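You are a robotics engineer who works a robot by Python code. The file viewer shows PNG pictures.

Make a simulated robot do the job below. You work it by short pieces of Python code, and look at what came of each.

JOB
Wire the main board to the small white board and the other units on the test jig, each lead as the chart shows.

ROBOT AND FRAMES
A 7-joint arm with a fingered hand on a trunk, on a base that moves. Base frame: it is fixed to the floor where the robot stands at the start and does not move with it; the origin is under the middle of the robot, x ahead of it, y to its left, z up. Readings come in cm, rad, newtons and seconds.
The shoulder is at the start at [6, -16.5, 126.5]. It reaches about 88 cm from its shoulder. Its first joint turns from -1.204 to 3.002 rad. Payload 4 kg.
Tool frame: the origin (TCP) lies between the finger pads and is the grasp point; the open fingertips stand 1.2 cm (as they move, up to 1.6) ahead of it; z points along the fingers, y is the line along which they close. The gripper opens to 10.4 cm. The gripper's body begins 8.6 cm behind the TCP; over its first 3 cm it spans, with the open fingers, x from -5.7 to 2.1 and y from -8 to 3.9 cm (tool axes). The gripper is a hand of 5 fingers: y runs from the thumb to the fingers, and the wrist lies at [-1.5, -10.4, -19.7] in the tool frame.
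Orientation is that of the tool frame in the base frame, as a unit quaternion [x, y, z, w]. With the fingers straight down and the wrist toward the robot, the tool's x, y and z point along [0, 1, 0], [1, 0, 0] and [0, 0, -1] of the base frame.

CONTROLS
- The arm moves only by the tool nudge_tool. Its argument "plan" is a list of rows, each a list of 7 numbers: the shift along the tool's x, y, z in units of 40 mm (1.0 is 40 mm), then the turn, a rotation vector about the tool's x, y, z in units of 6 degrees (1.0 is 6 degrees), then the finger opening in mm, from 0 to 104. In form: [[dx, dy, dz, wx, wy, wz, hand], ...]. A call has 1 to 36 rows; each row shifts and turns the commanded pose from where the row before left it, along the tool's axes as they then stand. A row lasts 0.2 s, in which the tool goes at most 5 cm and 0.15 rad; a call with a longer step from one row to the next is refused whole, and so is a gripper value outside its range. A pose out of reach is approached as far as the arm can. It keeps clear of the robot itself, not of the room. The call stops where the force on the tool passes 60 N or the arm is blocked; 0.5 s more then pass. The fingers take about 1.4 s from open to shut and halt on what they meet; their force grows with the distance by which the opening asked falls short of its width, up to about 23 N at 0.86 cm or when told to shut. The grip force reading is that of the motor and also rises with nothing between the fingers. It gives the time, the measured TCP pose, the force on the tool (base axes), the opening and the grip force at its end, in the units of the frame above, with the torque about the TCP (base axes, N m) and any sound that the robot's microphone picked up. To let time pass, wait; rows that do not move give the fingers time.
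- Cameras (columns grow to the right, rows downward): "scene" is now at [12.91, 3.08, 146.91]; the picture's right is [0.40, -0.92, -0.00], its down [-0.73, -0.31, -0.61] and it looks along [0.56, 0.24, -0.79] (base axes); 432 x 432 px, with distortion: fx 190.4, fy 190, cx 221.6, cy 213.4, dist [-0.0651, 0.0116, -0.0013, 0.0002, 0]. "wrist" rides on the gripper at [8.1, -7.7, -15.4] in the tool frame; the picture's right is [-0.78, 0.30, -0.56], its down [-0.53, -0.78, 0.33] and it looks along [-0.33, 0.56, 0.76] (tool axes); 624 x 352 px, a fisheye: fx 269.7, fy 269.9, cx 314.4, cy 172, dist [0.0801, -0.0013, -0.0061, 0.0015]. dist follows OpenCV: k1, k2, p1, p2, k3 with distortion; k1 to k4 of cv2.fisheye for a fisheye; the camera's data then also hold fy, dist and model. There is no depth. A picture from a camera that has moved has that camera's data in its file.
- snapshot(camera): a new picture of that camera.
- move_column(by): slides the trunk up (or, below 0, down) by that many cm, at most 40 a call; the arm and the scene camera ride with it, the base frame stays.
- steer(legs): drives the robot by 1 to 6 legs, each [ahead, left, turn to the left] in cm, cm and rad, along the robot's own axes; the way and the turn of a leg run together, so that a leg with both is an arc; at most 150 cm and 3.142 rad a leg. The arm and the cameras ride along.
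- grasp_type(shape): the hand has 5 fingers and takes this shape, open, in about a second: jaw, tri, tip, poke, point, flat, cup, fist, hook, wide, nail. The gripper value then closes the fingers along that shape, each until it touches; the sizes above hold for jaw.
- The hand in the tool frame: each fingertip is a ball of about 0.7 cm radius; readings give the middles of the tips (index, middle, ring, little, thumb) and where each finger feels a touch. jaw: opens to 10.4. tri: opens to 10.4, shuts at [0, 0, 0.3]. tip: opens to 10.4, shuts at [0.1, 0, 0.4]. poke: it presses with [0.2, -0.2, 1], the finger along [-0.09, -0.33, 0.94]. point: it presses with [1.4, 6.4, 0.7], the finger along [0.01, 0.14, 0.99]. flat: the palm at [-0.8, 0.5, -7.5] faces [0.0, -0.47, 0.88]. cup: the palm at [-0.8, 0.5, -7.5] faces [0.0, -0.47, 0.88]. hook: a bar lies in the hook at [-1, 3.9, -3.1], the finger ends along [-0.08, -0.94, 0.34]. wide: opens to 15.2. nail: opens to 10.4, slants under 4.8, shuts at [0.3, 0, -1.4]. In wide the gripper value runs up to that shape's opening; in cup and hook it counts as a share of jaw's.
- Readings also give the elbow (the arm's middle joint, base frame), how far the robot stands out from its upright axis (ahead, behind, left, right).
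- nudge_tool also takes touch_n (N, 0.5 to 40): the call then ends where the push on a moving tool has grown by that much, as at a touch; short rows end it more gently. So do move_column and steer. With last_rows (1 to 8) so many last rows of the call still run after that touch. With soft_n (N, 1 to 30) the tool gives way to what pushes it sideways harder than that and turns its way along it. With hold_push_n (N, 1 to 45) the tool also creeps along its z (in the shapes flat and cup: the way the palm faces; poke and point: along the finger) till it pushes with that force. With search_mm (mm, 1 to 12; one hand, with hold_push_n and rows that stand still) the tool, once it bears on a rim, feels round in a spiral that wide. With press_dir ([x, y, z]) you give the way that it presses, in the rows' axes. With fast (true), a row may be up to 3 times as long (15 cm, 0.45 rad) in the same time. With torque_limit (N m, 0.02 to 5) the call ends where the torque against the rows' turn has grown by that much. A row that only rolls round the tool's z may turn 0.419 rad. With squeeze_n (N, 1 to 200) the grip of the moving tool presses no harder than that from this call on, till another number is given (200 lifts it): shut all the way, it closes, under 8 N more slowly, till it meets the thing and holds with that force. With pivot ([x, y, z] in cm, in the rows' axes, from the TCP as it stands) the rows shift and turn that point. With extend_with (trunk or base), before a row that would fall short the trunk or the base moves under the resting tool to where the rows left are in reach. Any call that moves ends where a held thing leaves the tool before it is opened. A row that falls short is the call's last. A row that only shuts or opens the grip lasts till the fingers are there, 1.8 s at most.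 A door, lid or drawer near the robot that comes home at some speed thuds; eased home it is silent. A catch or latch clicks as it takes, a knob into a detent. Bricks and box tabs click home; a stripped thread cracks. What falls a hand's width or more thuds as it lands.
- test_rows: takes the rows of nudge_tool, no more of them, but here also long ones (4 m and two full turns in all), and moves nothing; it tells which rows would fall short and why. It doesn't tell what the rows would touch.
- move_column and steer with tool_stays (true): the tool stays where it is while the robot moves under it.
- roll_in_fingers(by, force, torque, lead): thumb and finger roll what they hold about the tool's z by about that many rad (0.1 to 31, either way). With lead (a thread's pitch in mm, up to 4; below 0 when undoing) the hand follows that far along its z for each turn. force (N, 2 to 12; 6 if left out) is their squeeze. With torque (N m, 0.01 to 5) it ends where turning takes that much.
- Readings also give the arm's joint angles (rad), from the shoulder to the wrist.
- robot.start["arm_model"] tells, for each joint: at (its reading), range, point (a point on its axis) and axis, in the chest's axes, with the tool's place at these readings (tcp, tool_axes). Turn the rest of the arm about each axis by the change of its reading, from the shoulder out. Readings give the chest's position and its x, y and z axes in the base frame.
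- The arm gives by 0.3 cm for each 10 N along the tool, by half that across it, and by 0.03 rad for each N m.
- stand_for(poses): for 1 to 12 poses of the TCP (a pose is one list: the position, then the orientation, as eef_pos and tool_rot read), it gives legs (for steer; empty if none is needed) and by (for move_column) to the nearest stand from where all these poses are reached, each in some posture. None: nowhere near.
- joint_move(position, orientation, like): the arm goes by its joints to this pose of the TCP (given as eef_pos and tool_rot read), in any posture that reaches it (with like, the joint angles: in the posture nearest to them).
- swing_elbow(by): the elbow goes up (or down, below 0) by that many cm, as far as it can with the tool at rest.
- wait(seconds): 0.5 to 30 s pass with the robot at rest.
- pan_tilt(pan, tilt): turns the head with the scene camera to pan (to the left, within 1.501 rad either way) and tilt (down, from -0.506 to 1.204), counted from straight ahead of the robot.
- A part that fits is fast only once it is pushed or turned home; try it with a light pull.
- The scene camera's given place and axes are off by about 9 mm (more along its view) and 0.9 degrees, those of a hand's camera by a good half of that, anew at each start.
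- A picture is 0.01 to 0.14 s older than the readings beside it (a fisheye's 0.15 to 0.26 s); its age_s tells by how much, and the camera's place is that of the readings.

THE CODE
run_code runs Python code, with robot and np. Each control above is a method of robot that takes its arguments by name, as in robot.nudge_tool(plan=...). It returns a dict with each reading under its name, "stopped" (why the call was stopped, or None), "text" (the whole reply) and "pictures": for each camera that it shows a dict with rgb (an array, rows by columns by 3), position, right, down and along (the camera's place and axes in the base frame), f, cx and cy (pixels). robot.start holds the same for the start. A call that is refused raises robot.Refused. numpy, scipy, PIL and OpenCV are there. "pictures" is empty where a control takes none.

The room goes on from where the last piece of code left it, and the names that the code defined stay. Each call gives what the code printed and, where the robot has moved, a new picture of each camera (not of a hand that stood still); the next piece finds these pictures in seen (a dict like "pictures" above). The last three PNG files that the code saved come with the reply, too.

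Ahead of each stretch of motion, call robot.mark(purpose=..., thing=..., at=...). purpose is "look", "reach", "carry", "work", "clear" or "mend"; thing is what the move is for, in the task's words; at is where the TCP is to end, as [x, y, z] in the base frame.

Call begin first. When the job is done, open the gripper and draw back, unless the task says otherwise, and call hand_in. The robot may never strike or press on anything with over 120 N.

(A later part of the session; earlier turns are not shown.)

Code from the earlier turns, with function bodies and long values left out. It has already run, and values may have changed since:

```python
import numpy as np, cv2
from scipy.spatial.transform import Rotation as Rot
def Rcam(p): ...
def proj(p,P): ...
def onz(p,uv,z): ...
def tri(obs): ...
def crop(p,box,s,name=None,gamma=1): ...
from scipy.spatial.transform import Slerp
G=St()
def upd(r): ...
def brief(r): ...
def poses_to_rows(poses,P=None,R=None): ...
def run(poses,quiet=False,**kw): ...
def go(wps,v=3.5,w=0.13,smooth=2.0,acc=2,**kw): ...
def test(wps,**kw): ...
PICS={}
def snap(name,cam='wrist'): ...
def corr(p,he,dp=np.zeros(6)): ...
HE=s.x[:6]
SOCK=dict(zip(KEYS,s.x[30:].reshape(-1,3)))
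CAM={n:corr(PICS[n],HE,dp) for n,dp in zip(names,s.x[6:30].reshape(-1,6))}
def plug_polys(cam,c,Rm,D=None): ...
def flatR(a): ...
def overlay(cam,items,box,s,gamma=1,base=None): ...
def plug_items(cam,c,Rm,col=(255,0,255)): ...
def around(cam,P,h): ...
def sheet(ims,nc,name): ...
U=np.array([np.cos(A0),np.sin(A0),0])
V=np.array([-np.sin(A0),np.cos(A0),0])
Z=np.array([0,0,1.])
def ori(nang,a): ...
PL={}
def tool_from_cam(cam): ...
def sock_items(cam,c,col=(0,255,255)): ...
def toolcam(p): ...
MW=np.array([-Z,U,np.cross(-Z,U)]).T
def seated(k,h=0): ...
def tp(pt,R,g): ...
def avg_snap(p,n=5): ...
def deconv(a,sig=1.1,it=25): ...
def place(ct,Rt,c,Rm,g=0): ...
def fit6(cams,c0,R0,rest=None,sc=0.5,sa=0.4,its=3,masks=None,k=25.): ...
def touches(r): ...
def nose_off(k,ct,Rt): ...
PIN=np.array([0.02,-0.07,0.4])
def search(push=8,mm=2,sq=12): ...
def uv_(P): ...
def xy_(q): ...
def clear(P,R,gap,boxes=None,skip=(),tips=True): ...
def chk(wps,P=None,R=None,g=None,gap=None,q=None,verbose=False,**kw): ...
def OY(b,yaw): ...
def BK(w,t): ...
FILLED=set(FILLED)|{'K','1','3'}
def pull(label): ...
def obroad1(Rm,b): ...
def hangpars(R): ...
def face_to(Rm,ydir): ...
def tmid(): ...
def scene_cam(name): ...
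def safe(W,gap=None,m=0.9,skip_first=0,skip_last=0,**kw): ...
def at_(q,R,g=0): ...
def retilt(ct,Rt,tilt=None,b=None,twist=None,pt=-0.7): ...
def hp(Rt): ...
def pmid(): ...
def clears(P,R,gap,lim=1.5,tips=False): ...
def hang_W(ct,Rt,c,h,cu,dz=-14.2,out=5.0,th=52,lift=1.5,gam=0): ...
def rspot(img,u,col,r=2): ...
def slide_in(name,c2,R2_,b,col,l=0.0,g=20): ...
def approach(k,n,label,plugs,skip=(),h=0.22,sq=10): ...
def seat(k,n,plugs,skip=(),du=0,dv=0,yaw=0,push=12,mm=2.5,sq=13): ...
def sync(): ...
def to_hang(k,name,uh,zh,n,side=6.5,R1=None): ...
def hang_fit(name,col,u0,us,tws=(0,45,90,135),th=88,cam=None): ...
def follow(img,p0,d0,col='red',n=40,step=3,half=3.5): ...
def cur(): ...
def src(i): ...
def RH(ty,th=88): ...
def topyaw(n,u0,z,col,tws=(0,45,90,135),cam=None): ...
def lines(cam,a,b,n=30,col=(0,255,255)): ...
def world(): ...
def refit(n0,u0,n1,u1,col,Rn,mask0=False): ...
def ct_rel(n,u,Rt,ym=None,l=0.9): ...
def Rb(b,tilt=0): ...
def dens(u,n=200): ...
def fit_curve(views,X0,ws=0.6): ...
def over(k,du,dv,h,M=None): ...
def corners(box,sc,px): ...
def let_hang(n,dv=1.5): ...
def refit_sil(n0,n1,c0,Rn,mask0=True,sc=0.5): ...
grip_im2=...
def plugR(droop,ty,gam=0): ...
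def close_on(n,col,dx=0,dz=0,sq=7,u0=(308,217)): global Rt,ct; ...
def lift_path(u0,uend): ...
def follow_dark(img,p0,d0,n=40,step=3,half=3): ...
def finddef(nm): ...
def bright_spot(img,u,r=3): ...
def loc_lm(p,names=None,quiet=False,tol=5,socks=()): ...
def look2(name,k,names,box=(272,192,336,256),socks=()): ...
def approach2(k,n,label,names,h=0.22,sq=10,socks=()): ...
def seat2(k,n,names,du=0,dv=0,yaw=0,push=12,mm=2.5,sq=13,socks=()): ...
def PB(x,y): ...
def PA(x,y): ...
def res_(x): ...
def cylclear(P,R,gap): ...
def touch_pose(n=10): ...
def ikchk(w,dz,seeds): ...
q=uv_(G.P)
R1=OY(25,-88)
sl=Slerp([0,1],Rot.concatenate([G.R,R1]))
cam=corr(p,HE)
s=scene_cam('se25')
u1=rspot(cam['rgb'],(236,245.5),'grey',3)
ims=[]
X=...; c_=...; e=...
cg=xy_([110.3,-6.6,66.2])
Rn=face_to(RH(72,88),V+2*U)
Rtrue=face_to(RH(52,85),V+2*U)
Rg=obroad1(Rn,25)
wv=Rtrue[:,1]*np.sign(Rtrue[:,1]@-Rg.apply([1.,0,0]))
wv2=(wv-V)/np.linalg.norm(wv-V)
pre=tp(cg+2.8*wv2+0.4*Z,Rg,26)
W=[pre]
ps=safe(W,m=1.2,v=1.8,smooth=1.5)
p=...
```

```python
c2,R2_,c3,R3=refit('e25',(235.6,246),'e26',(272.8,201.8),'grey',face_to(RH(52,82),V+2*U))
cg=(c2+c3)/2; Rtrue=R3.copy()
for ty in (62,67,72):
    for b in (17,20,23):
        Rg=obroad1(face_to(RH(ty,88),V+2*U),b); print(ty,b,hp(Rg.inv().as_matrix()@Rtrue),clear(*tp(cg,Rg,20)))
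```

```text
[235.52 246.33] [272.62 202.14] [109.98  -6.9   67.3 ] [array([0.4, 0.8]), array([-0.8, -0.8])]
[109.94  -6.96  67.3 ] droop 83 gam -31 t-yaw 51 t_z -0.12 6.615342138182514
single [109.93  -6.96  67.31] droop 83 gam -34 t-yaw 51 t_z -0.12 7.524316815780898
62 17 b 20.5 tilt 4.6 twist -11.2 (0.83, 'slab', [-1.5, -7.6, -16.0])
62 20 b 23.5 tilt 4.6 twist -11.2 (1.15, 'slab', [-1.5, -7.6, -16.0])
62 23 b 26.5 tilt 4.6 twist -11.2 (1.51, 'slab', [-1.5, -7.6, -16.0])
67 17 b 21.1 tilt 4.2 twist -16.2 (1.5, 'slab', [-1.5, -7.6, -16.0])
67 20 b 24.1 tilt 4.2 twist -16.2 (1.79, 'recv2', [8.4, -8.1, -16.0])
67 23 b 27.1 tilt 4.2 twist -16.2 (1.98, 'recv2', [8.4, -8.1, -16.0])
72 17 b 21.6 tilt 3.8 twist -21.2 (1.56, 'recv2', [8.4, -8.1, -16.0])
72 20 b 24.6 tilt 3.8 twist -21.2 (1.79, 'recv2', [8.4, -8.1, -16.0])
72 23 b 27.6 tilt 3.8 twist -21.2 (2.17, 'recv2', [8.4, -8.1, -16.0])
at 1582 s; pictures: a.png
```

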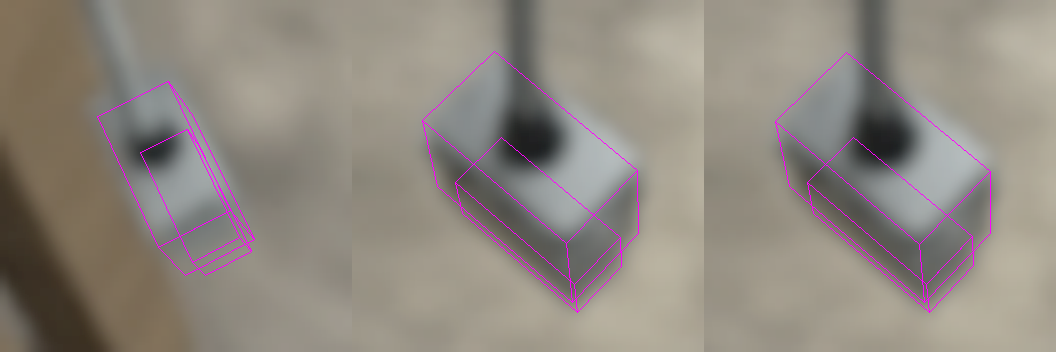

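```python
Rg=obroad1(face_to(RH(67,88),V+2*U),20); wv=Rtrue[:,1]*np.sign(Rtrue[:,1]@-Rg.apply([1.,0,0])); tgt=cg-0.15*Rtrue[:,0]
W=[tp(tgt+1.9*wv,Rg,25),tp(tgt+1.1*wv,Rg,23),tp(tgt,Rg,21)]; ps=safe(W,m=1.2,v=1.2,smooth=1); chk(W)
if ps:
    r=run(ps,touch_n=3); p=snap('tmp'); p=snap('e27'); ct=Rg.inv().apply(cg-W[-1][0]); Rt=Rg.inv().as_matrix()@Rtrue; print(ct,hp(Rt))
    u=rspot(avg_snap(p,3),proj(toolcam(p),ct-0.9*Rt[:,0])[0],'grey',4); print(u,ct_rel('e27',u,Rt)); grip_im2(p,ct,Rt,0.7)
    cm=corr(p,HE); X,e=tri([(corr(PICS['e25'],HE),(235.52,246.33)),(CAM['e26'],(272.62,202.14)),(cm,u)]); c_=X+0.9*Rtrue[:,0]; Pm=np.array(G.r['eef_pos']); Rm_=Rot.from_quat(G.r['tool_rot']); ct_=Rm_.inv().apply(c_-Pm); print(uv_(c_),ct_,Rt.T@(PIN-ct_),e)
```

```text
rows 6 clear [3.26, 2.6, 2.11, 1.93, 1.9, 1.77] every row is in reach OK
rows 4 clear [3.14, 2.24, 1.91, 1.77] min (1.77, 'slab', [0.2, -3.4, -6.5]) arm (4.3, 'slab') ik 0.0 margin 0.34 q [-0.13  0.61 -0.31  1.19 -0.2  -1.13  2.54]
t 1584.5 | eef_pos [110.09, -1.8, 67.94] | tool_rot [0.808, 0.562, 0.153, -0.088] | wrist_force [0.0, 0.4, 0.9] | wrist_torque [0.0, 0.0, 0.02] | finger_gap 2.13 | grip_force 0.0 | joint angles [-0.15, 0.611, -0.298, 1.22, -0.208, -1.136, 2.543] | elbow [96.69, -31.31, 105.52]
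   >> None ["joints allow a turn about the tool's z of: [2.967, -1.92]"]
   err [-0.04  0.14  0.11] [ 0.35  0.18 -0.35]
[-0.04 -0.06  0.54] b 24.1 tilt 4.2 twist -16.2
[311.41 217.75] (array([-0.2 , -0.01,  0.32]), array([-0.05, -0.22,  0.06]))
[109.75  -7.01  67.83] [-0.13 -0.11  0.07] [ 0.25 -0.26  0.05] [array([-0.2,  1.6]), array([ 1.1, -1.9]), array([-1.5, -0.1])]
at 1585 s; pictures: scene, wrist, a.png
```

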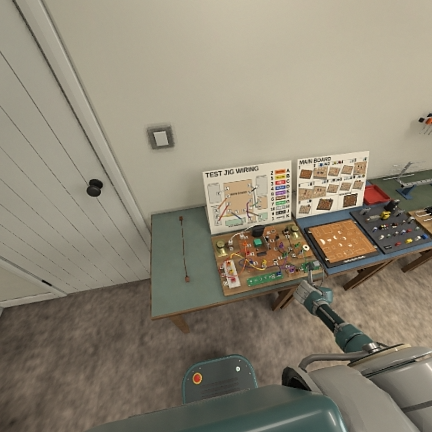

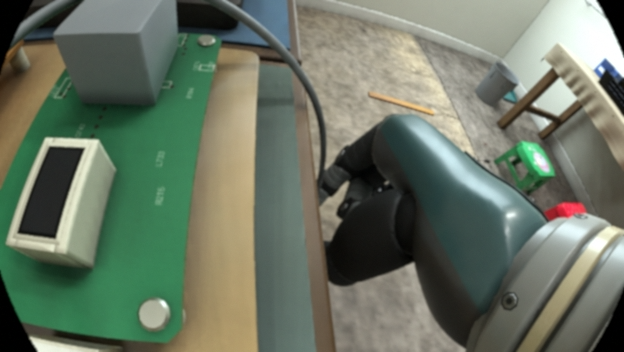

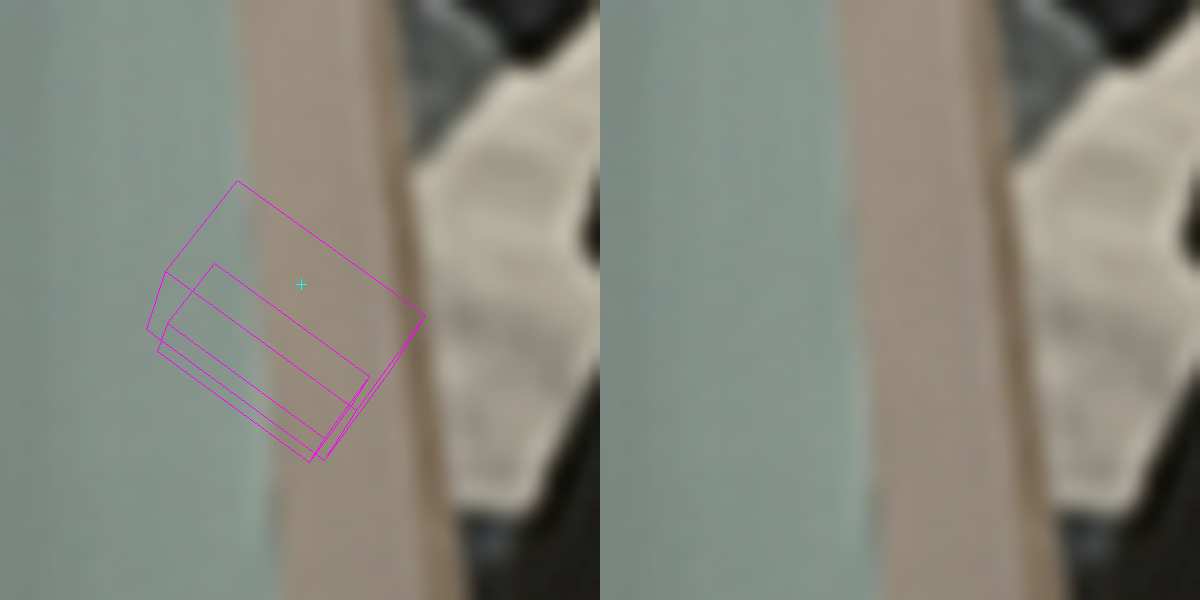

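```python
r=upd(robot.nudge_tool(plan=[[0,0,0,0,0,0,0]],squeeze_n=7)); G.g=0; brief(r); print(r['fingertips']); t_=touches(r)
if t_[0] and t_[4] and 0.7<t_[0][1]-t_[4][1]<1.25:
    sync(); k='10'; robot.mark(purpose="carry",thing="grey lead, free plug, to socket 10",at=(SOCK['10']+2.2*Z).tolist())
    r=go([(G.P-2.6*V+0.7*Z,G.R,0)],v=1.2,acc=1); p=snap('tmp'); p=snap('e28'); Rt=Rb(24); img=avg_snap(p,4); u=rspot(img,(307,218),'grey',4); ct,pp=ct_rel('e28',u,Rt); print(u,ct,pp,touch_pose(8)); grip_im2(p,ct,Rt,0.7)
```

```text
t 1585.6 | eef_pos [110.14, -1.91, 67.9] | tool_rot [0.808, 0.562, 0.153, -0.088] | wrist_force [-1.1, 0.1, -0.1] | wrist_torque [-0.03, -0.03, 0.02] | finger_gap 0.71 | grip_force 7.3 | joint angles [-0.155, 0.611, -0.298, 1.225, -0.209, -1.138, 2.545] | elbow [96.48, -31.1, 105.29]
   >> None ['mean force: [-0.15, -0.05, -0.05]', 'touch: [[0.13, 0.41, 0.34], -, -, -, [0.03, -0.51, 0.24]]', "joints allow a turn about the tool's z of: [2.967, -1.92]"]
[[0.04, 0.97, 0.38], [-0.85, -0.43, -4.9], [-2.52, -0.66, -5.74], [-3.63, -0.78, -6.22], [0.03, -1.07, 0.2]]
t 1586.9 | eef_pos [110.18, -4.56, 68.69] | tool_rot [0.808, 0.562, 0.154, -0.088] | wrist_force [-0.8, -0.2, 0.3] | wrist_torque [0.02, 0.01, 0.0] | finger_gap 0.38 | grip_force 6.5 | joint angles [-0.241, 0.651, -0.293, 1.311, -0.194, -1.152, 2.583] | elbow [97.67, -33.51, 106.65]
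   >> None ['touch: [[0.11, 0.39, 0.39], -, -, -, [0.0, -0.43, 0.35]]', "joints allow a turn about the tool's z of: [3.142, -2.094]"]
   err [-0.08 -0.05  0.09] [ 0.06 -0.09 -0.01]
[303.29 219.03] [-0.07 -0.06  1.17] [-0.8   0.26  0.  ] {'tilt': np.float64(0.3), 'twist': np.float64(-3.9), 'ym': np.float64(-0.06), 'd': array([0.12, 0.94, 0.09]), 'dC': array([0.04, 2.06, 0.09])}
at 1591 s; pictures: scene, wrist, a.png
```

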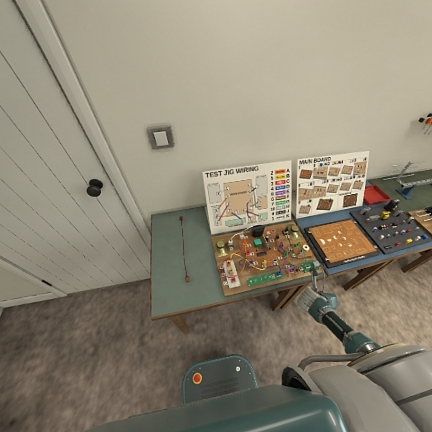

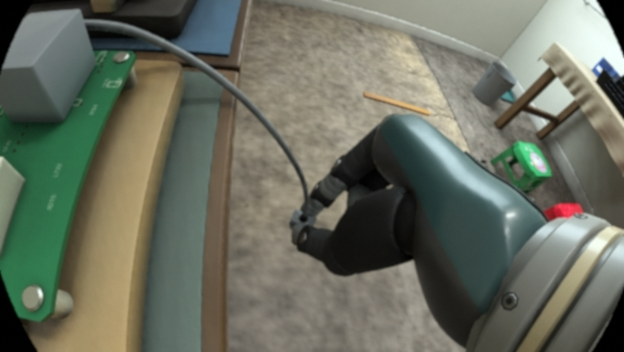

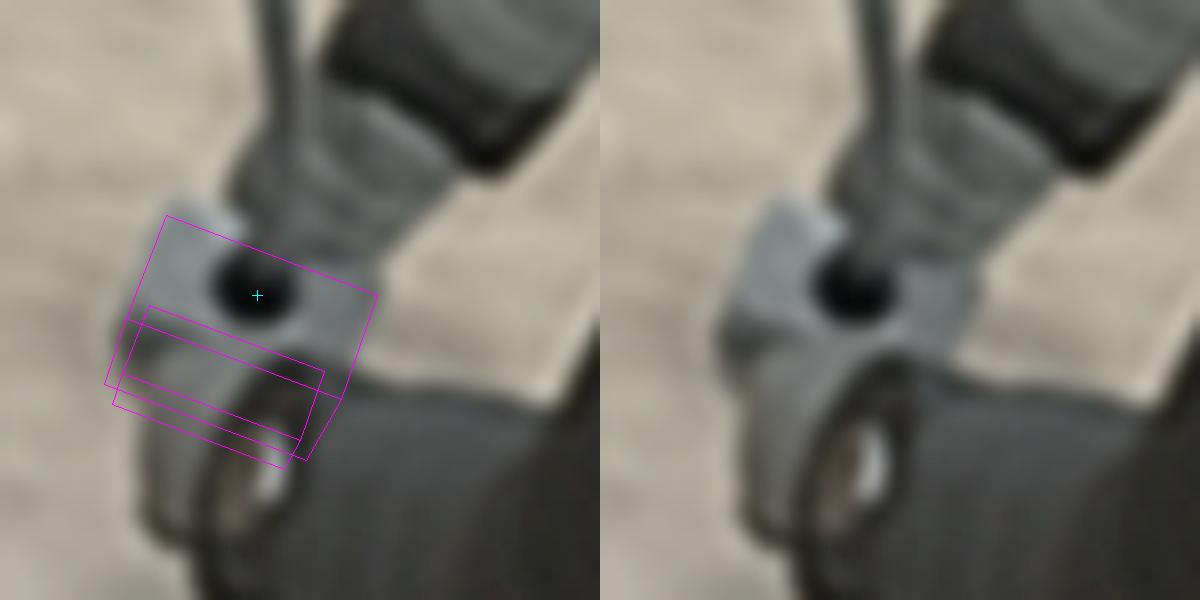

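```python
Rt=retilt(ct,Rb(25),tilt=-1.5,twist=0.5)[1]; ct,pp=ct_rel('e28',(303.1,218.2),Rt,ym=-0.08); print(ct,pp); sync()
hv=place(ct,Rt,seated(k,0.71+0.7),MW); RA=hv[1]; print(clears(*place(ct,Rt,seated(k,-0.3),MW),lim=1.6))
W=[at_([110,-10.8,79],OY(23,-95)),at_([110.5,-5,89],OY(26,-55)),at_([109,6,93],OY(26,-20)),at_([104,17,92],RA),at_([99.5,21.3,88],RA)]
ps=safe(W,gap=7,v=2.6,acc=3,m=0.8,smooth=2); chk(W,gap=7,v=2.6); t=test(W+[hv,place(ct,Rt,seated(k,-0.4),MW)]); print(t[:200])
if ps and t.startswith('every'):
    r=run(ps,touch_n=6,squeeze_n=8); print(r['fingertips']); p=snap('tmp'); p=snap('e29'); s=snap('se29','scene'); sheet([crop(p,(190,150,420,352),4,gamma=0.7),crop(s,(260,205,345,290),10,gamma=0.7)],2,'a.png')
```

```text
[-0.   -0.08  1.07] [-0.68  0.29  0.  ]
{'S9': (1.05, [0.0, -2.0, -1.6]), 'SJ': (1.32, [-2.5, -0.1, -3.7])}
rows 26 clear [4.1, 4.26, 4.79, 5.05, 5.44, 5.6, 5.81, 6.03, 6.39, 6.21, 6.58, 6.99, 7.49, 8.11, 8.92, 9, 9, 9, 9, 9, 9, 8.15, 6.83, 5.94, 5.6, 5.52] every row is in reach OK
rows 25 clear [4.11, 4.48, 5.02, 5.24, 5.53, 5.7, 5.87, 6.35, 6.22, 6.36, 6.78, 7.21, 7.75, 8.51, 9, 9, 9, 9, 9, 9, 8.65, 7.56, 6.24, 5.65, 5.52] min (4.11, 'slab', [0.2, -3.3, -4.8]) arm (7.4, 'slab') ik 0.0 margin 0.05 q [ 0.54  0.77 -0.39  0.9   1.54 -0.88 -0.42]
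every row is in reach
fingertips at the last pose, as now bent (base frame): [[96.7, 26.8, 82.0], [100.3, 25.7, 87.3], [102.1, 25.6, 87.2], [103.4, 25.5, 87.2], [97.0, 24.8, 82.0]]
t 1613.9 | eef_pos [98.73, 26.24, 88.83] | tool_rot [-0.021, 0.977, 0.006, -0.214] | wrist_force [0.8, -0.3, 0.2] | wrist_torque [0.02, -0.01, -0.02] | finger_gap 0.49 | grip_force 8.4 | joint angles [0.567, 0.841, -0.552, 0.937, 1.656, -0.805, -0.387] | elbow [102.13, -14.68, 114.67]
   >> None ['touch: [[0.09, 0.39, 0.48], -, -, -, [0.12, -0.45, 0.3]]', "joints allow a turn about the tool's z of: [2.094, -0.524]"]
   err [-0.11  0.22 -0.14] [-0.3  -0.32  0.  ]
[[0.04, 0.97, 0.38], [-0.86, -0.13, -5.8], [-2.57, -0.47, -6.59], [-3.74, -0.45, -7.13], [0.14, -1.12, 0.3]]
at 1614 s; pictures: scene, wrist, a.png
```

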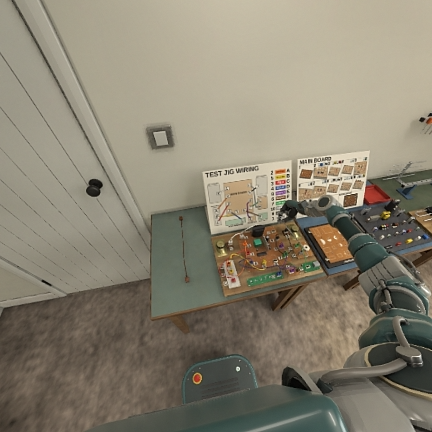

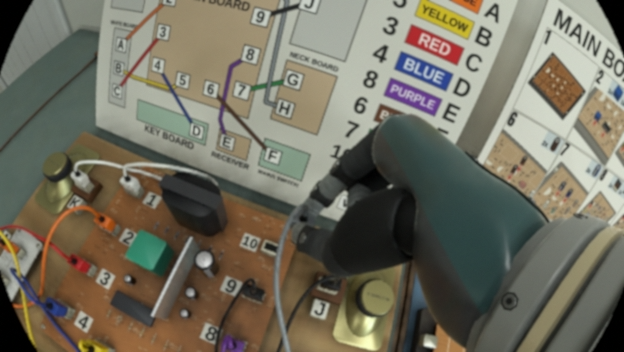

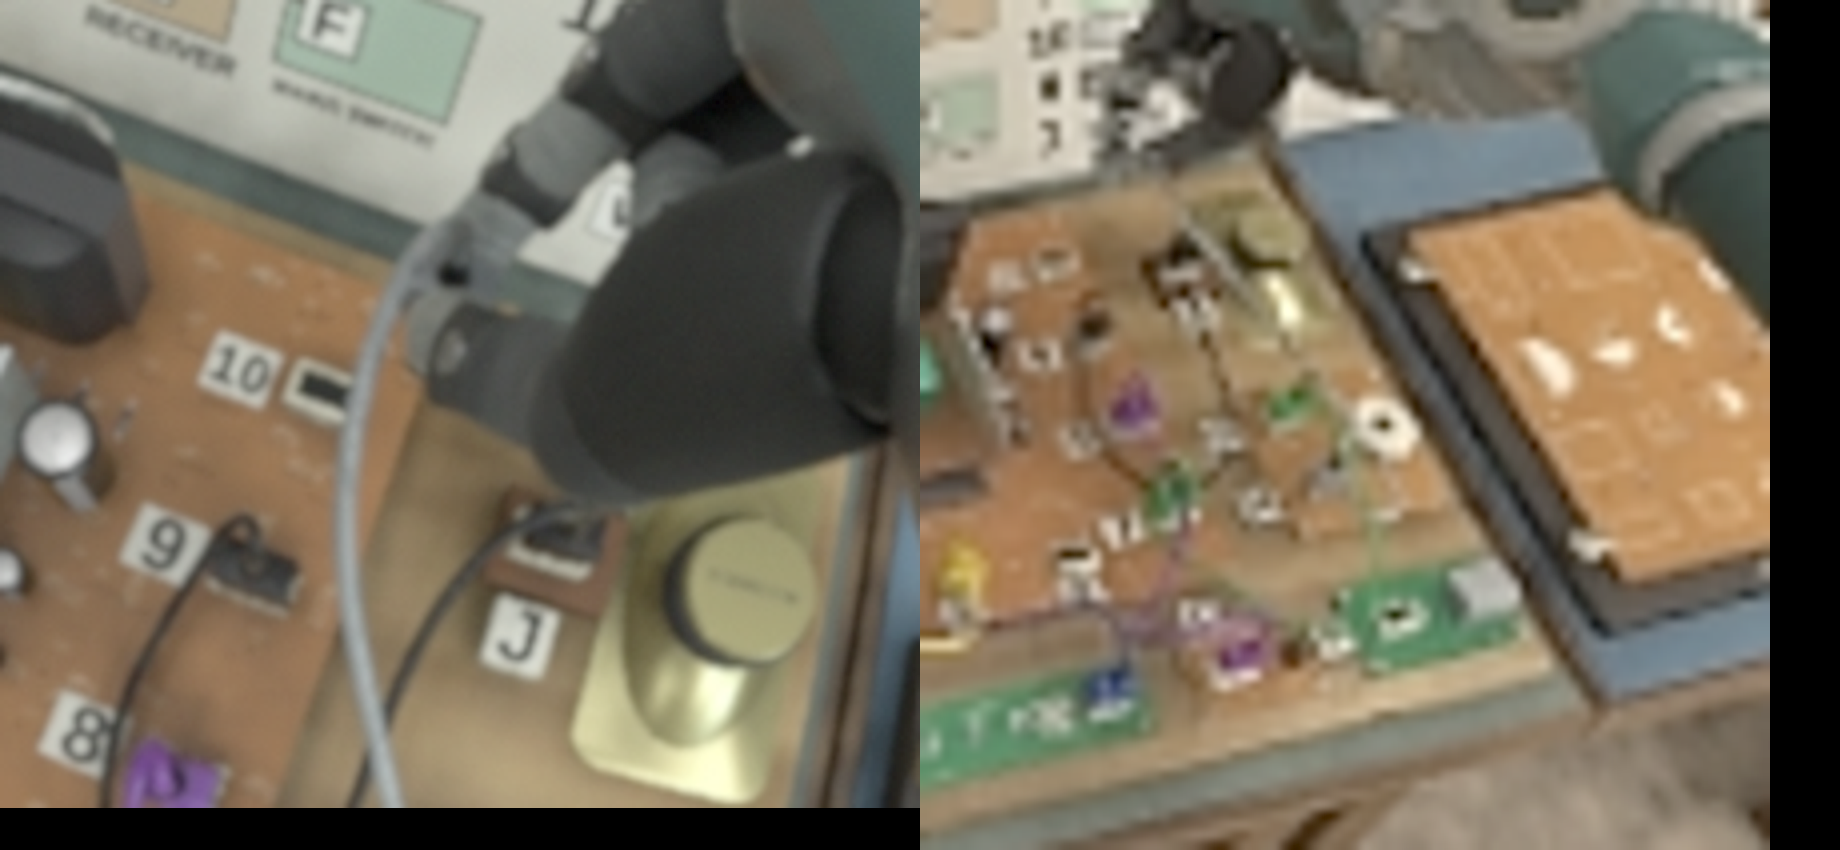

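```python
def tex(cam,img,X,half=0.75,n=21):
    g=np.linspace(-half,half,n); P=X+g[None,:,None]*U+g[::-1,None,None]*V; uv=proj(cam,P.reshape(-1,3)).astype(np.float32)
    if uv[:,0].min()<2 or uv[:,0].max()>621 or uv[:,1].min()<2 or uv[:,1].max()>349: return None
    return cv2.remap(img,uv[:,0].reshape(n,n).copy(),uv[:,1].reshape(n,n).copy(),cv2.INTER_CUBIC)
def gray(p): return (p['rgb'] if isinstance(p,dict) else p).astype(np.float32).mean(2)
def nz(a): a=a-a.mean(); return a/np.sqrt((a**2).mean())
# label positions from a near top view, heights from a second view
c17=CAM['g17']; ref=['g17','k9','k10','k11','p10','p11','p12','g10','g11','g18','g19','e14','e15','e8','e20']
seed=dict(L10=(218.7,187.5),L9=(201.5,226),LJ=(278.5,248),L8=(187,268))
for n,u_ in seed.items():
    out=[]
    for z_ in np.arange(80.0,81.3,0.1):
        X=onz(c17,[u_],z_)[0]; t0=nz(tex(c17,gray(PICS['g17']),X,0.65)); sc=[]
        for v in ref[1:]:
            t1=tex(CAM[v],gray(PICS[v]),X,0.65); sc.append(-1 if t1 is None else float((t0*nz(t1)).mean()))
        out.append((np.mean(sorted(sc)[-7:]),z_,sc))
    b_=max(out,key=lambda t:t[0]); print(n,round(b_[1],2),round(b_[0],3),uv_(onz(c17,[u_],b_[1])[0]),dict(zip(ref[1:],np.round(b_[2],2).tolist())))
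```

```text
L10 80.2 0.909 [95.69 21.12 80.2 ] {'k9': 0.92, 'k10': 0.91, 'k11': 0.89, 'p10': 0.91, 'p11': 0.92, 'p12': 0.9, 'g10': 0.75, 'g11': 0.86, 'g18': 0.52, 'g19': 0.41, 'e14': 0.81, 'e15': 0.91, 'e8': 0.57, 'e20': 0.49}
L9 80.2 0.767 [95.52 16.66 80.2 ] {'k9': 0.57, 'k10': 0.52, 'k11': 0.68, 'p10': 0.7, 'p11': 0.67, 'p12': 0.75, 'g10': 0.58, 'g11': 0.72, 'g18': 0.68, 'g19': 0.64, 'e14': 0.59, 'e15': 0.6, 'e8': 0.93, 'e20': 0.91}
LJ 80.3 0.859 [103.94  17.32  80.3 ] {'k9': -0.11, 'k10': -0.04, 'k11': -0.07, 'p10': -0.0, 'p11': 0.13, 'p12': 0.22, 'g10': -0.1, 'g11': -0.12, 'g18': 0.97, 'g19': 0.97, 'e14': 0.97, 'e15': 0.98, 'e8': 0.95, 'e20': 0.95}
L8 80.3 0.945 [95.69 12.04 80.3 ] {'k9': 0.29, 'k10': 0.22, 'k11': 0.36, 'p10': 0.84, 'p11': 0.88, 'p12': 0.89, 'g10': 0.63, 'g11': 0.69, 'g18': 0.97, 'g19': 0.96, 'e14': 0.92, 'e15': 0.94, 'e8': 0.97, 'e20': 0.97}
at 1614 s; pictures: none, as the robot has not moved
```

```python
from scipy.optimize import minimize
PAT={}
for n,z_ in (('L10',80.22),('L9',80.22)):
    X=onz(c17,[seed[n]],z_)[0]; PAT[n]=(X,nz(tex(c17,gray(PICS['g17']),X,0.85,27)))
def loc_tex(p,names,img=None):
    g=gray(p if img is None else img); Rm_=Rcam(corr(p,HE))
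    def sc(d):
        cam=corr(p,HE,np.r_[d,0,0,0]); v=[]
        for n in names:
            t=tex(cam,g,PAT[n][0],0.85,27); v.append(0 if t is None else float((nz(t)*PAT[n][1]).mean()))
        return v
    gs=np.arange(-0.4,0.41,0.08); D=[a*U+b*V+0.12*U for a in gs for b in gs]; d0=max(D,key=lambda d:np.sum(sc(d)))
    o=minimize(lambda d:-np.sum(sc(d))+0.03*np.sum((d-0.12*U)**2)+0.5*d[2]**2,d0,method='Powell',options=dict(xtol=1e-3,ftol=1e-6)); print('tex loc',o.x,np.round(sc(o.x),2)); return corr(p,HE,np.r_[o.x,0,0,0])
def look3(name,k,names,box=(272,192,336,256)):
    p=snap(name); img=avg_snap(p,3); cam=loc_tex(p,names,img); CAM[name]=cam; G.P,G.R=tool_from_cam(cam); print('nose',nose_off(k,ct,Rt),'pinch over socket',uv_(G.P+G.R.apply(tmid())-SOCK[k]))
    d=deconv(img,it=10); tc=toolcam(p); bk=np.array([BK(w_,t_) for w_,t_ in [(-1,-1),(1,-1),(1,1),(-1,1)]])@MW.T
    ex=[((255,255,0),proj(cam,seated(k)+bk)),((0,255,255),proj(cam,seated(k,0.71)+bk))]+sock_items(cam,SOCK[k],(0,255,0))
    sheet([overlay(cam,ex,box,8,0.7,base=d),overlay(cam,[((255,0,255),uv) for l,uv in plug_polys(tc,ct,Rt) if l>1],box,8,0.7,base=d),crop(d,box,8,gamma=0.7)],3,'a.png'); return p
for v in ('k10','p11','e15'): cm=loc_tex(PICS[v],['L10']); print(v,(proj(cm,SOCK['10'])-proj(CAM[v],SOCK['10'])).round(2))
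sync(); W=[at_([98.2,21.2,85.0],RA),hv]; ps=safe(W,gap=7,v=1.4,acc=2,m=0.8,smooth=1.2)
if ps:
    r=run(ps,touch_n=4); print(r['fingertips']); p=snap('tmp'); p=look3('e30',k,['L10'],box=(256,184,336,264))
```

```text
tex loc [0.1  0.11 0.  ] [0.94]
k10 [[ 0.11 -0.21]]
tex loc [0.15 0.21 0.  ] [0.95]
p11 [[ 0.15 -0.19]]
tex loc [ 0.25 -0.08  0.  ] [0.89]
e15 [[-0.16 -0.29]]
rows 6 clear [5.25, 4.46, 3.49, 2.65, 2.09, 1.85] every row is in reach OK
t 1616.5 | eef_pos [97.29, 25.63, 84.23] | tool_rot [-0.022, 0.976, 0.011, -0.218] | wrist_force [0.2, 0.2, 0.2] | wrist_torque [-0.01, 0.02, -0.06] | finger_gap 0.49 | grip_force 8.6 | joint angles [0.531, 0.757, -0.522, 0.846, 1.681, -0.757, -0.504] | elbow [99.82, -14.48, 112.34]
   >> None ['touch: [[0.05, 0.49, 0.37], -, -, -, [0.14, -0.55, 0.26]]', "joints allow a turn about the tool's z of: [1.92, -0.349]"]
   err [ 0.1  -0.13  0.01] [ 0.27  0.16 -0.  ]
[[0.04, 0.97, 0.38], [-0.86, -0.13, -5.8], [-2.57, -0.47, -6.59], [-3.74, -0.45, -7.13], [0.14, -1.12, 0.3]]
tex loc [ 0.21 -0.02  0.  ] [0.93]
nose [ 0.14 -0.16  0.71] pinch over socket [ 0.38 -0.14  2.83]
at 1616 s; pictures: scene, wrist, a.png
```

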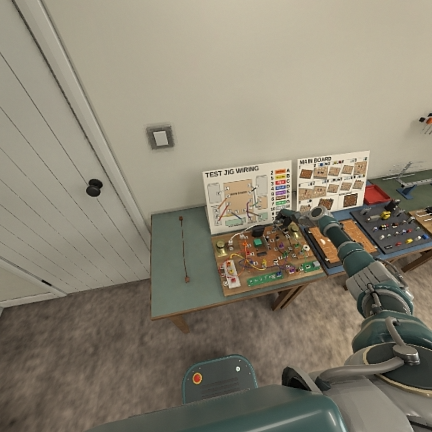

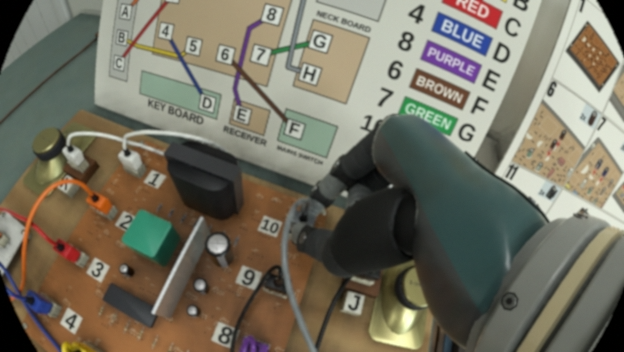

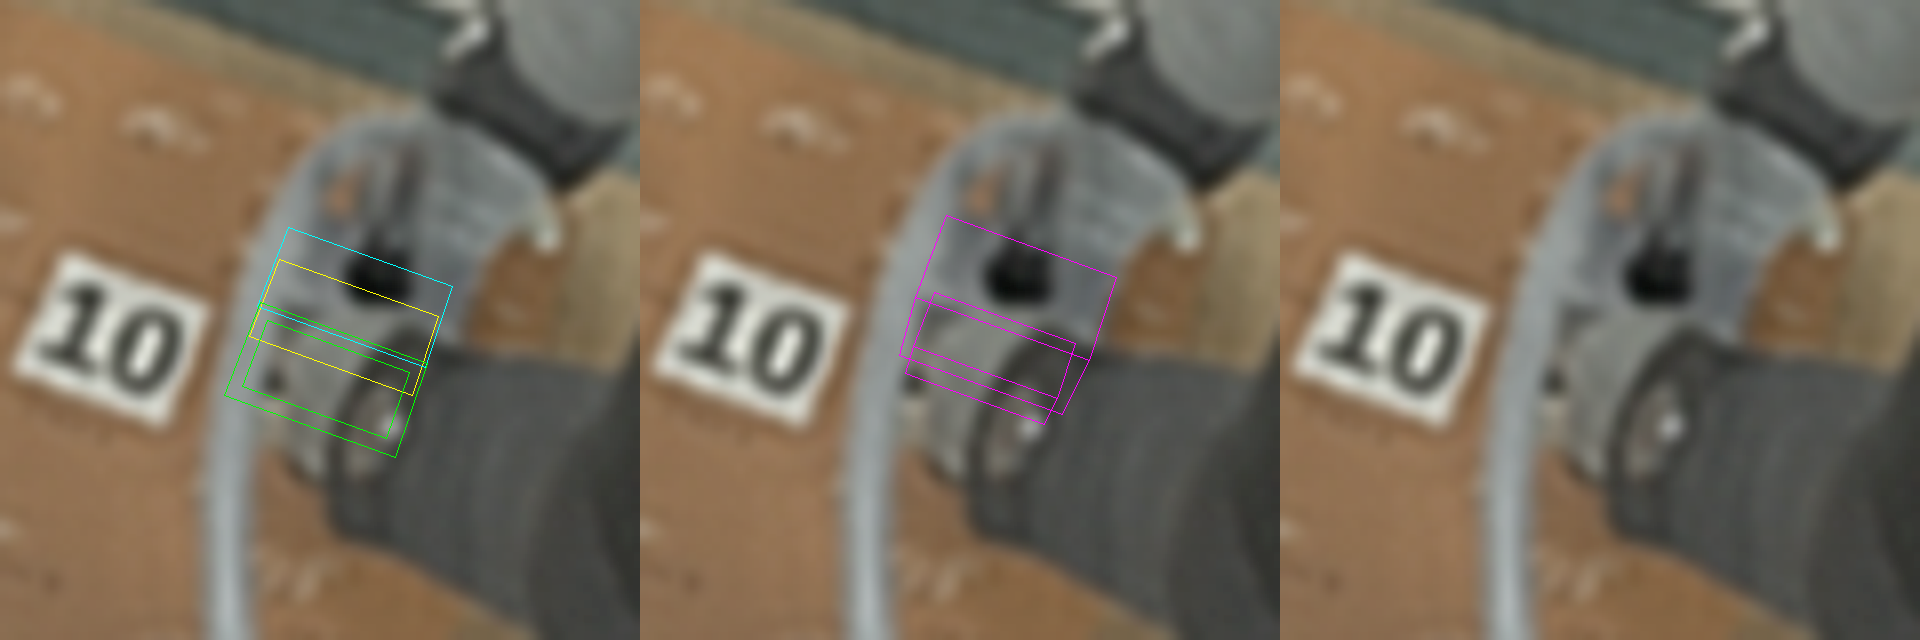

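```python
def approach3(k,n,label,names,h=0.22,sq=10):
    w1=place(ct,Rt,seated(k,0.71+h),MW)
    robot.mark(purpose="work",thing=label,at=place(ct,Rt,seated(k),MW)[0].tolist())
    r=go([w1],v=0.6,w=0.08,acc=1,squeeze_n=sq); print(r['fingertips'])
    p=snap('tmp'); return look3(n,k,names,box=(262,192,334,256))
def seat3(k,n,names,du=0,dv=0,yaw=0,push=12,mm=2.5,sq=12):
    P0,R0_=np.array(G.r['eef_pos']),Rot.from_quat(G.r['tool_rot']); G.P,G.R=P0,R0_; c_=P0+R0_.apply(ct); Q=Rot.from_rotvec(np.radians(yaw)*Z)
    P1=c_+Q.apply(P0-c_)+du*U+dv*V; ps=[(P1-0.03*Z,Q*R0_,0)]+[(P1-(0.03+0.08*i)*Z,Q*R0_,0) for i in range(1,11)]
    r=upd(robot.nudge_tool(plan=poses_to_rows(ps),touch_n=2.5)); print('down',r['eef_pos'],r['wrist_force'],r['stopped'] is not None)
    r=search(push,mm,sq); p=snap('tmp'); look3(n,k,names,box=(262,192,334,256)); return 'snap' in r['text']
ct=ct+np.array([0.02,0,-0.04]); p=approach3(k,'e31',"grey lead, plug into socket 10",['L10'],h=0.24,sq=9)
```

```text
t 1617.3 | eef_pos [96.9, 25.65, 83.72] | tool_rot [-0.022, 0.976, 0.011, -0.218] | wrist_force [-0.4, -0.4, -0.3] | wrist_torque [-0.02, 0.0, 0.0] | finger_gap 0.5 | grip_force 8.6 | joint angles [0.534, 0.744, -0.522, 0.831, 1.679, -0.754, -0.515] | elbow [99.9, -14.43, 112.53]
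   >> None ['touch: [[0.08, 0.36, 0.36], -, -, -, [0.11, -0.52, 0.39]]', "joints allow a turn about the tool's z of: [1.92, -0.349]"]
   err [-0.29 -0.11  0.01] [ 0.27  0.16 -0.  ]
[[0.1, 0.83, 0.42], [-0.86, -0.13, -5.8], [-2.57, -0.47, -6.59], [-3.74, -0.45, -7.13], [0.14, -1.12, 0.3]]
tex loc [ 0.12  0.1  -0.  ] [0.94]
nose [-0.09  0.13  0.16] pinch over socket [0.13 0.1  2.18]
at 1617 s; pictures: scene, wrist, a.png
```

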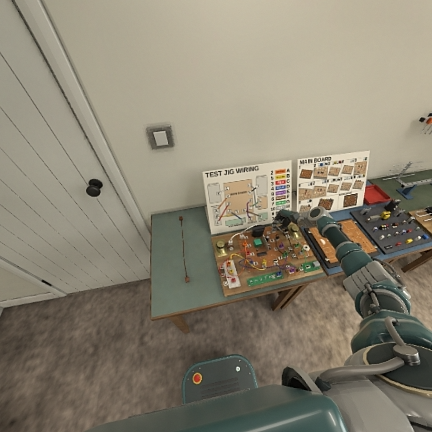

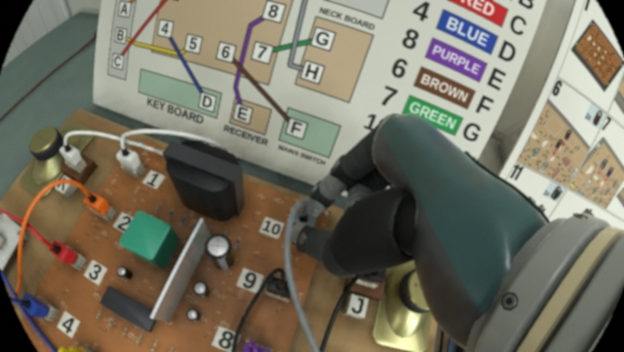

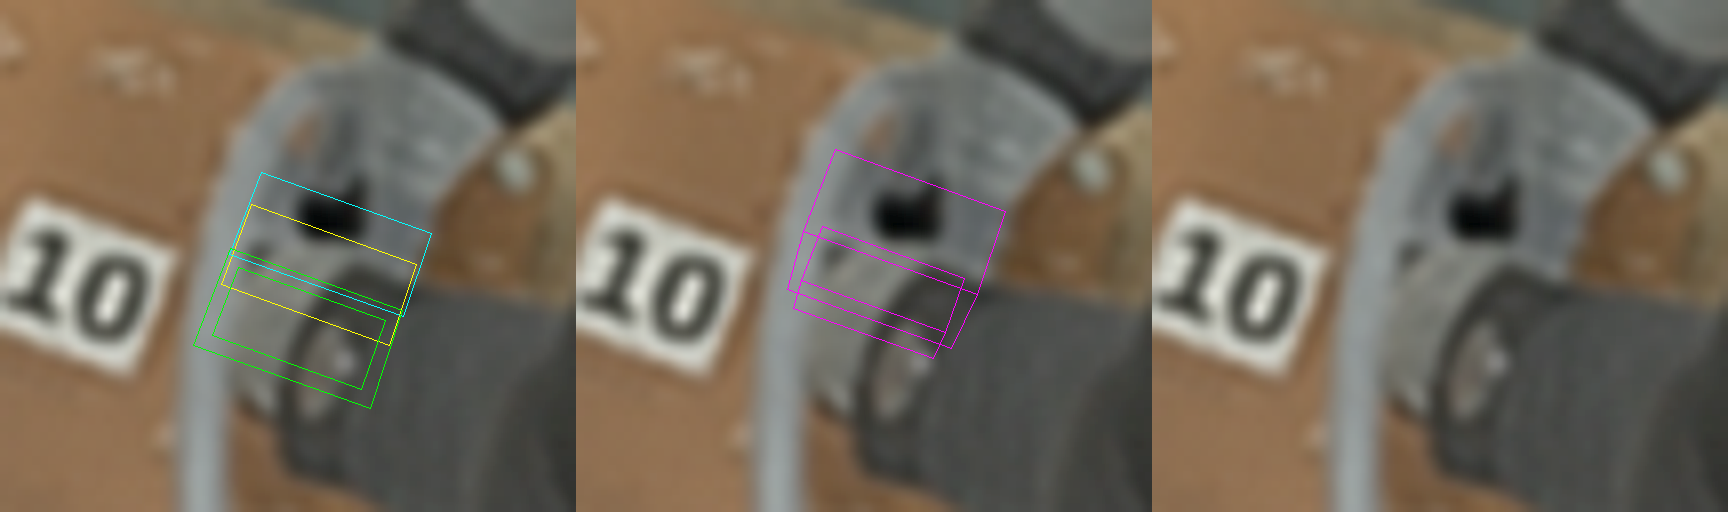

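```python
ok=seat3(k,'e32',['L10'],du=0.06,dv=-0.1,sq=11); print(ok)
```

```text
down [97.14, 25.85, 83.2] [0.2, -0.7, 0.8] True
t 1625.0 | eef_pos [97.37, 25.87, 82.47] | tool_rot [-0.024, 0.973, 0.009, -0.231] | wrist_force [-0.5, -2.7, 4.3] | wrist_torque [0.0, 0.06, 0.02] | finger_gap 0.59 | grip_force 10.3 | joint angles [0.571, 0.688, -0.482, 0.693, 1.717, -0.799, -0.635] | elbow [98.44, -12.82, 111.77]
   >> stopped in row 6: it sank and bears again, or is held from two sides; the commanded pose is now the measured one ['mean force: [0.76, -0.91, 5.69]', 'touch: [[0.31, 0.33, 0.43], -, -, -, [0.12, -0.63, 0.3]]', "joints allow a turn about the tool's z of: [1.92, -0.175]", 'the tool went since the first touch: [0.14, 0.12, -0.61]', 'heard: snap', 'stopped in row 6: it sank and bears again, or is held from two sides; the commanded pose is now the measured one']
[[0.27, 0.83, 0.4], [-0.86, -0.13, -5.8], [-2.57, -0.47, -6.59], [-3.74, -0.45, -7.13], [0.2, -1.09, 0.29]]
tex loc [0.17 0.02 0.  ] [0.94]
nose [ 0.14  0.1  -0.97] pinch over socket [0.3 0.  1.1]
True
at 1625 s; pictures: scene, wrist, a.png
```

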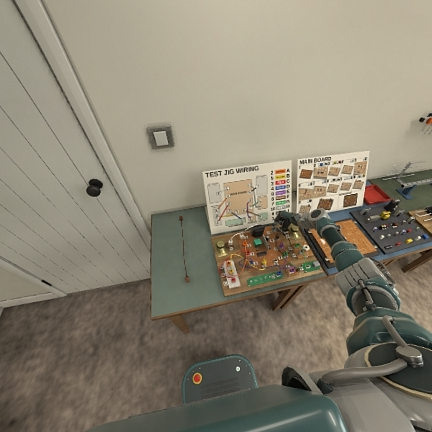

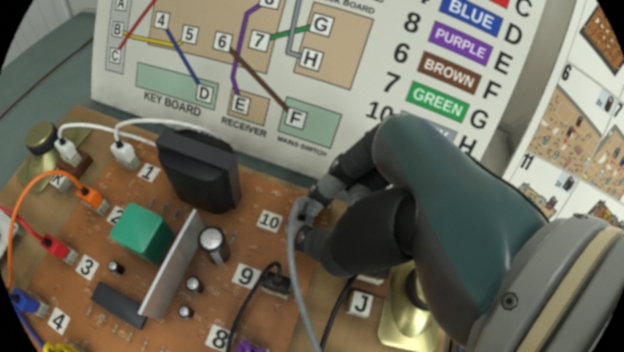

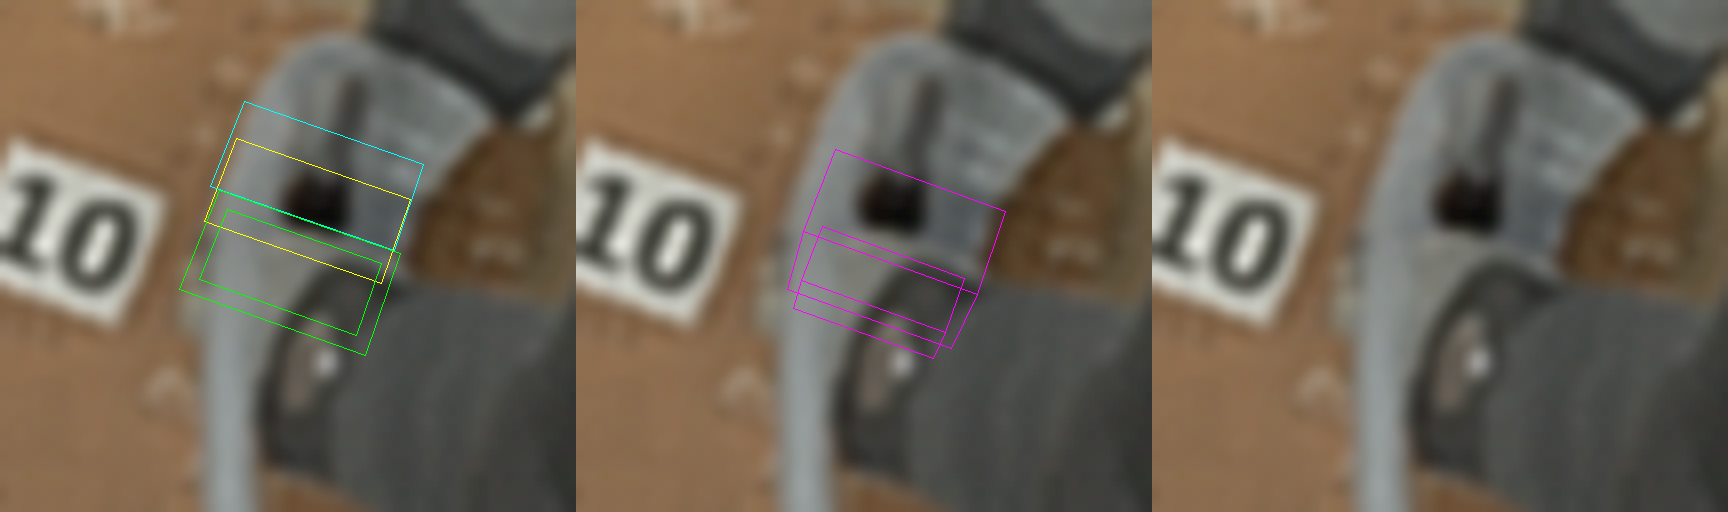

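```python
FILLED.add(k); sync(); r=pull('grey lead, plug in socket 10')
held=r['wrist_force'][2]<-2; sync()
W0=[(G.P+1.8*Z+0.9*U,G.R,14),(G.P+5*Z+2.5*U-0.3*V,G.R,16),(xy_([101,14,92]),G.R,18)]
G.g=14; ps=safe(W0,m=0.3,skip_first=2,v=2.4); G.g=0
if ps and held:
    robot.mark(purpose="clear",thing="grey lead, plug in socket 10",at=(W0[-1][0]+6.5*Z).tolist())
    r=run([(G.P,G.R,14)],quiet=True); r=run(ps,touch_n=5); r=upd(robot.move_column(by=6.5)); brief(r); sync()
    p=snap('tmp'); p=snap('n0'); s=snap('sn0','scene'); sheet([crop(p,(150,170,370,352),4,gamma=0.7),crop(s,(240,215,325,300),9,gamma=0.7)],2,'a.png')
    name='brown'; c,h=PL[name]; R1=ori(h,18); hov=tp(c+np.array([0,0.6,2.2]),R1,23); sl=Slerp([0,1],Rot.concatenate([G.R,R1]))
    W=[(xy_([88,8,100]),sl(0.3),20),(xy_([68,5,98]),sl(0.75),22),(xy_([57,8,89]),sl(0.97),23),hov]
    w0=tp(c+0.35*Z,R1,14); ct_=R1.inv().apply(c-w0[0]); Rt_=R1.inv().as_matrix()@flatR(h); cu=56.3
    WH=hang_W(ct_,Rt_,c,h,cu); side=tp(xy_([cu,-7.1,63.55]),obroad1(face_to(RH(-3,89),V),22),20); print(test(W+[w0]+WH+[side])[:300]); q1=chk(W); chk([w0]+WH,P=hov[0],R=hov[1],q=q1,gap=16,v=3)
```

```text
t 1626.4 | eef_pos [97.27, 25.84, 82.56] | tool_rot [-0.023, 0.973, 0.008, -0.23] | wrist_force [-1.5, -0.6, -7.7] | wrist_torque [-0.02, -0.01, -0.04] | finger_gap 0.53 | grip_force 10.8 | joint angles [0.557, 0.702, -0.483, 0.73, 1.707, -0.792, -0.607] | elbow [98.75, -13.17, 112.1]
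   >> None ['touch: [[0.21, 0.44, 0.39], -, -, -, [0.18, -0.66, 0.26]]', "joints allow a turn about the tool's z of: [1.92, -0.175]"]
rows 8 clear [-0.16, 0.67, 2.8, 4.35, 5.54, 6.91, 7.65, 7.95] every row is in reach OK
t 1634.5 | eef_pos [100.31, 18.68, 92.19] | tool_rot [-0.022, 0.973, 0.009, -0.23] | wrist_force [0.8, 0.4, -1.0] | wrist_torque [-0.02, 0.02, -0.02] | finger_gap 1.55 | grip_force 0.1 | joint angles [0.251, 1.075, -0.408, 1.29, 1.782, -0.745, -0.295] | elbow [107.11, -22.55, 117.54]
   >> None ["joints allow a turn about the tool's z of: [2.793, -1.047]"]
   err [ 0.08 -0.05  0.19] [ 0.09  0.   -0.14]
t 1635.8 | eef_pos [100.35, 18.8, 98.69] | tool_rot [-0.023, 0.973, 0.009, -0.23] | wrist_force [-0.1, -0.4, -0.8] | wrist_torque [0.01, -0.05, -0.02] | finger_gap 1.55 | grip_force 0.1 | joint angles [0.251, 1.073, -0.401, 1.292, 1.777, -0.752, -0.29] | elbow [107.32, -22.69, 123.74]
every row is in reach
fingertips at the last pose, as now bent (base frame): [[56.5, -2.8, 63.6], [59.3, -4.5, 67.9], [61.1, -5.0, 68.1], [62.3, -5.1, 68.3], [56.6, -5.9, 63.7]]
rows 19 clear [9, 9, 9, 9, 9, 9, 9, 9, 9, 9, 9, 9, 9, 9, 9, 7.4, 4.28, 1.94, 1.13] min (1.13, 'Pbrown', [0.0, -2.0, 0.4]) arm (12.4, 'spk1') ik 0.0 margin 0.43 q [ 0.72  0.03 -0.99  0.58  1.46 -1.2  -1.35]
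rows 15 clear [0.34, 0.33, 1.25, 1.39, 1.38, 1.08, 1.21, 2.51, 3.62, 3.66, 3.41, 3.64, 3.69, 4.44, 4.79] min (0.33, 'Pbrown', [0.0, -1.6, 0.4]) arm (10.5, 'slab') ik 0.0 margin 0.42 q [-0.    0.26 -1.09  1.    0.33  0.07 -1.  ]
at 1636 s; pictures: scene, wrist, a.png
```

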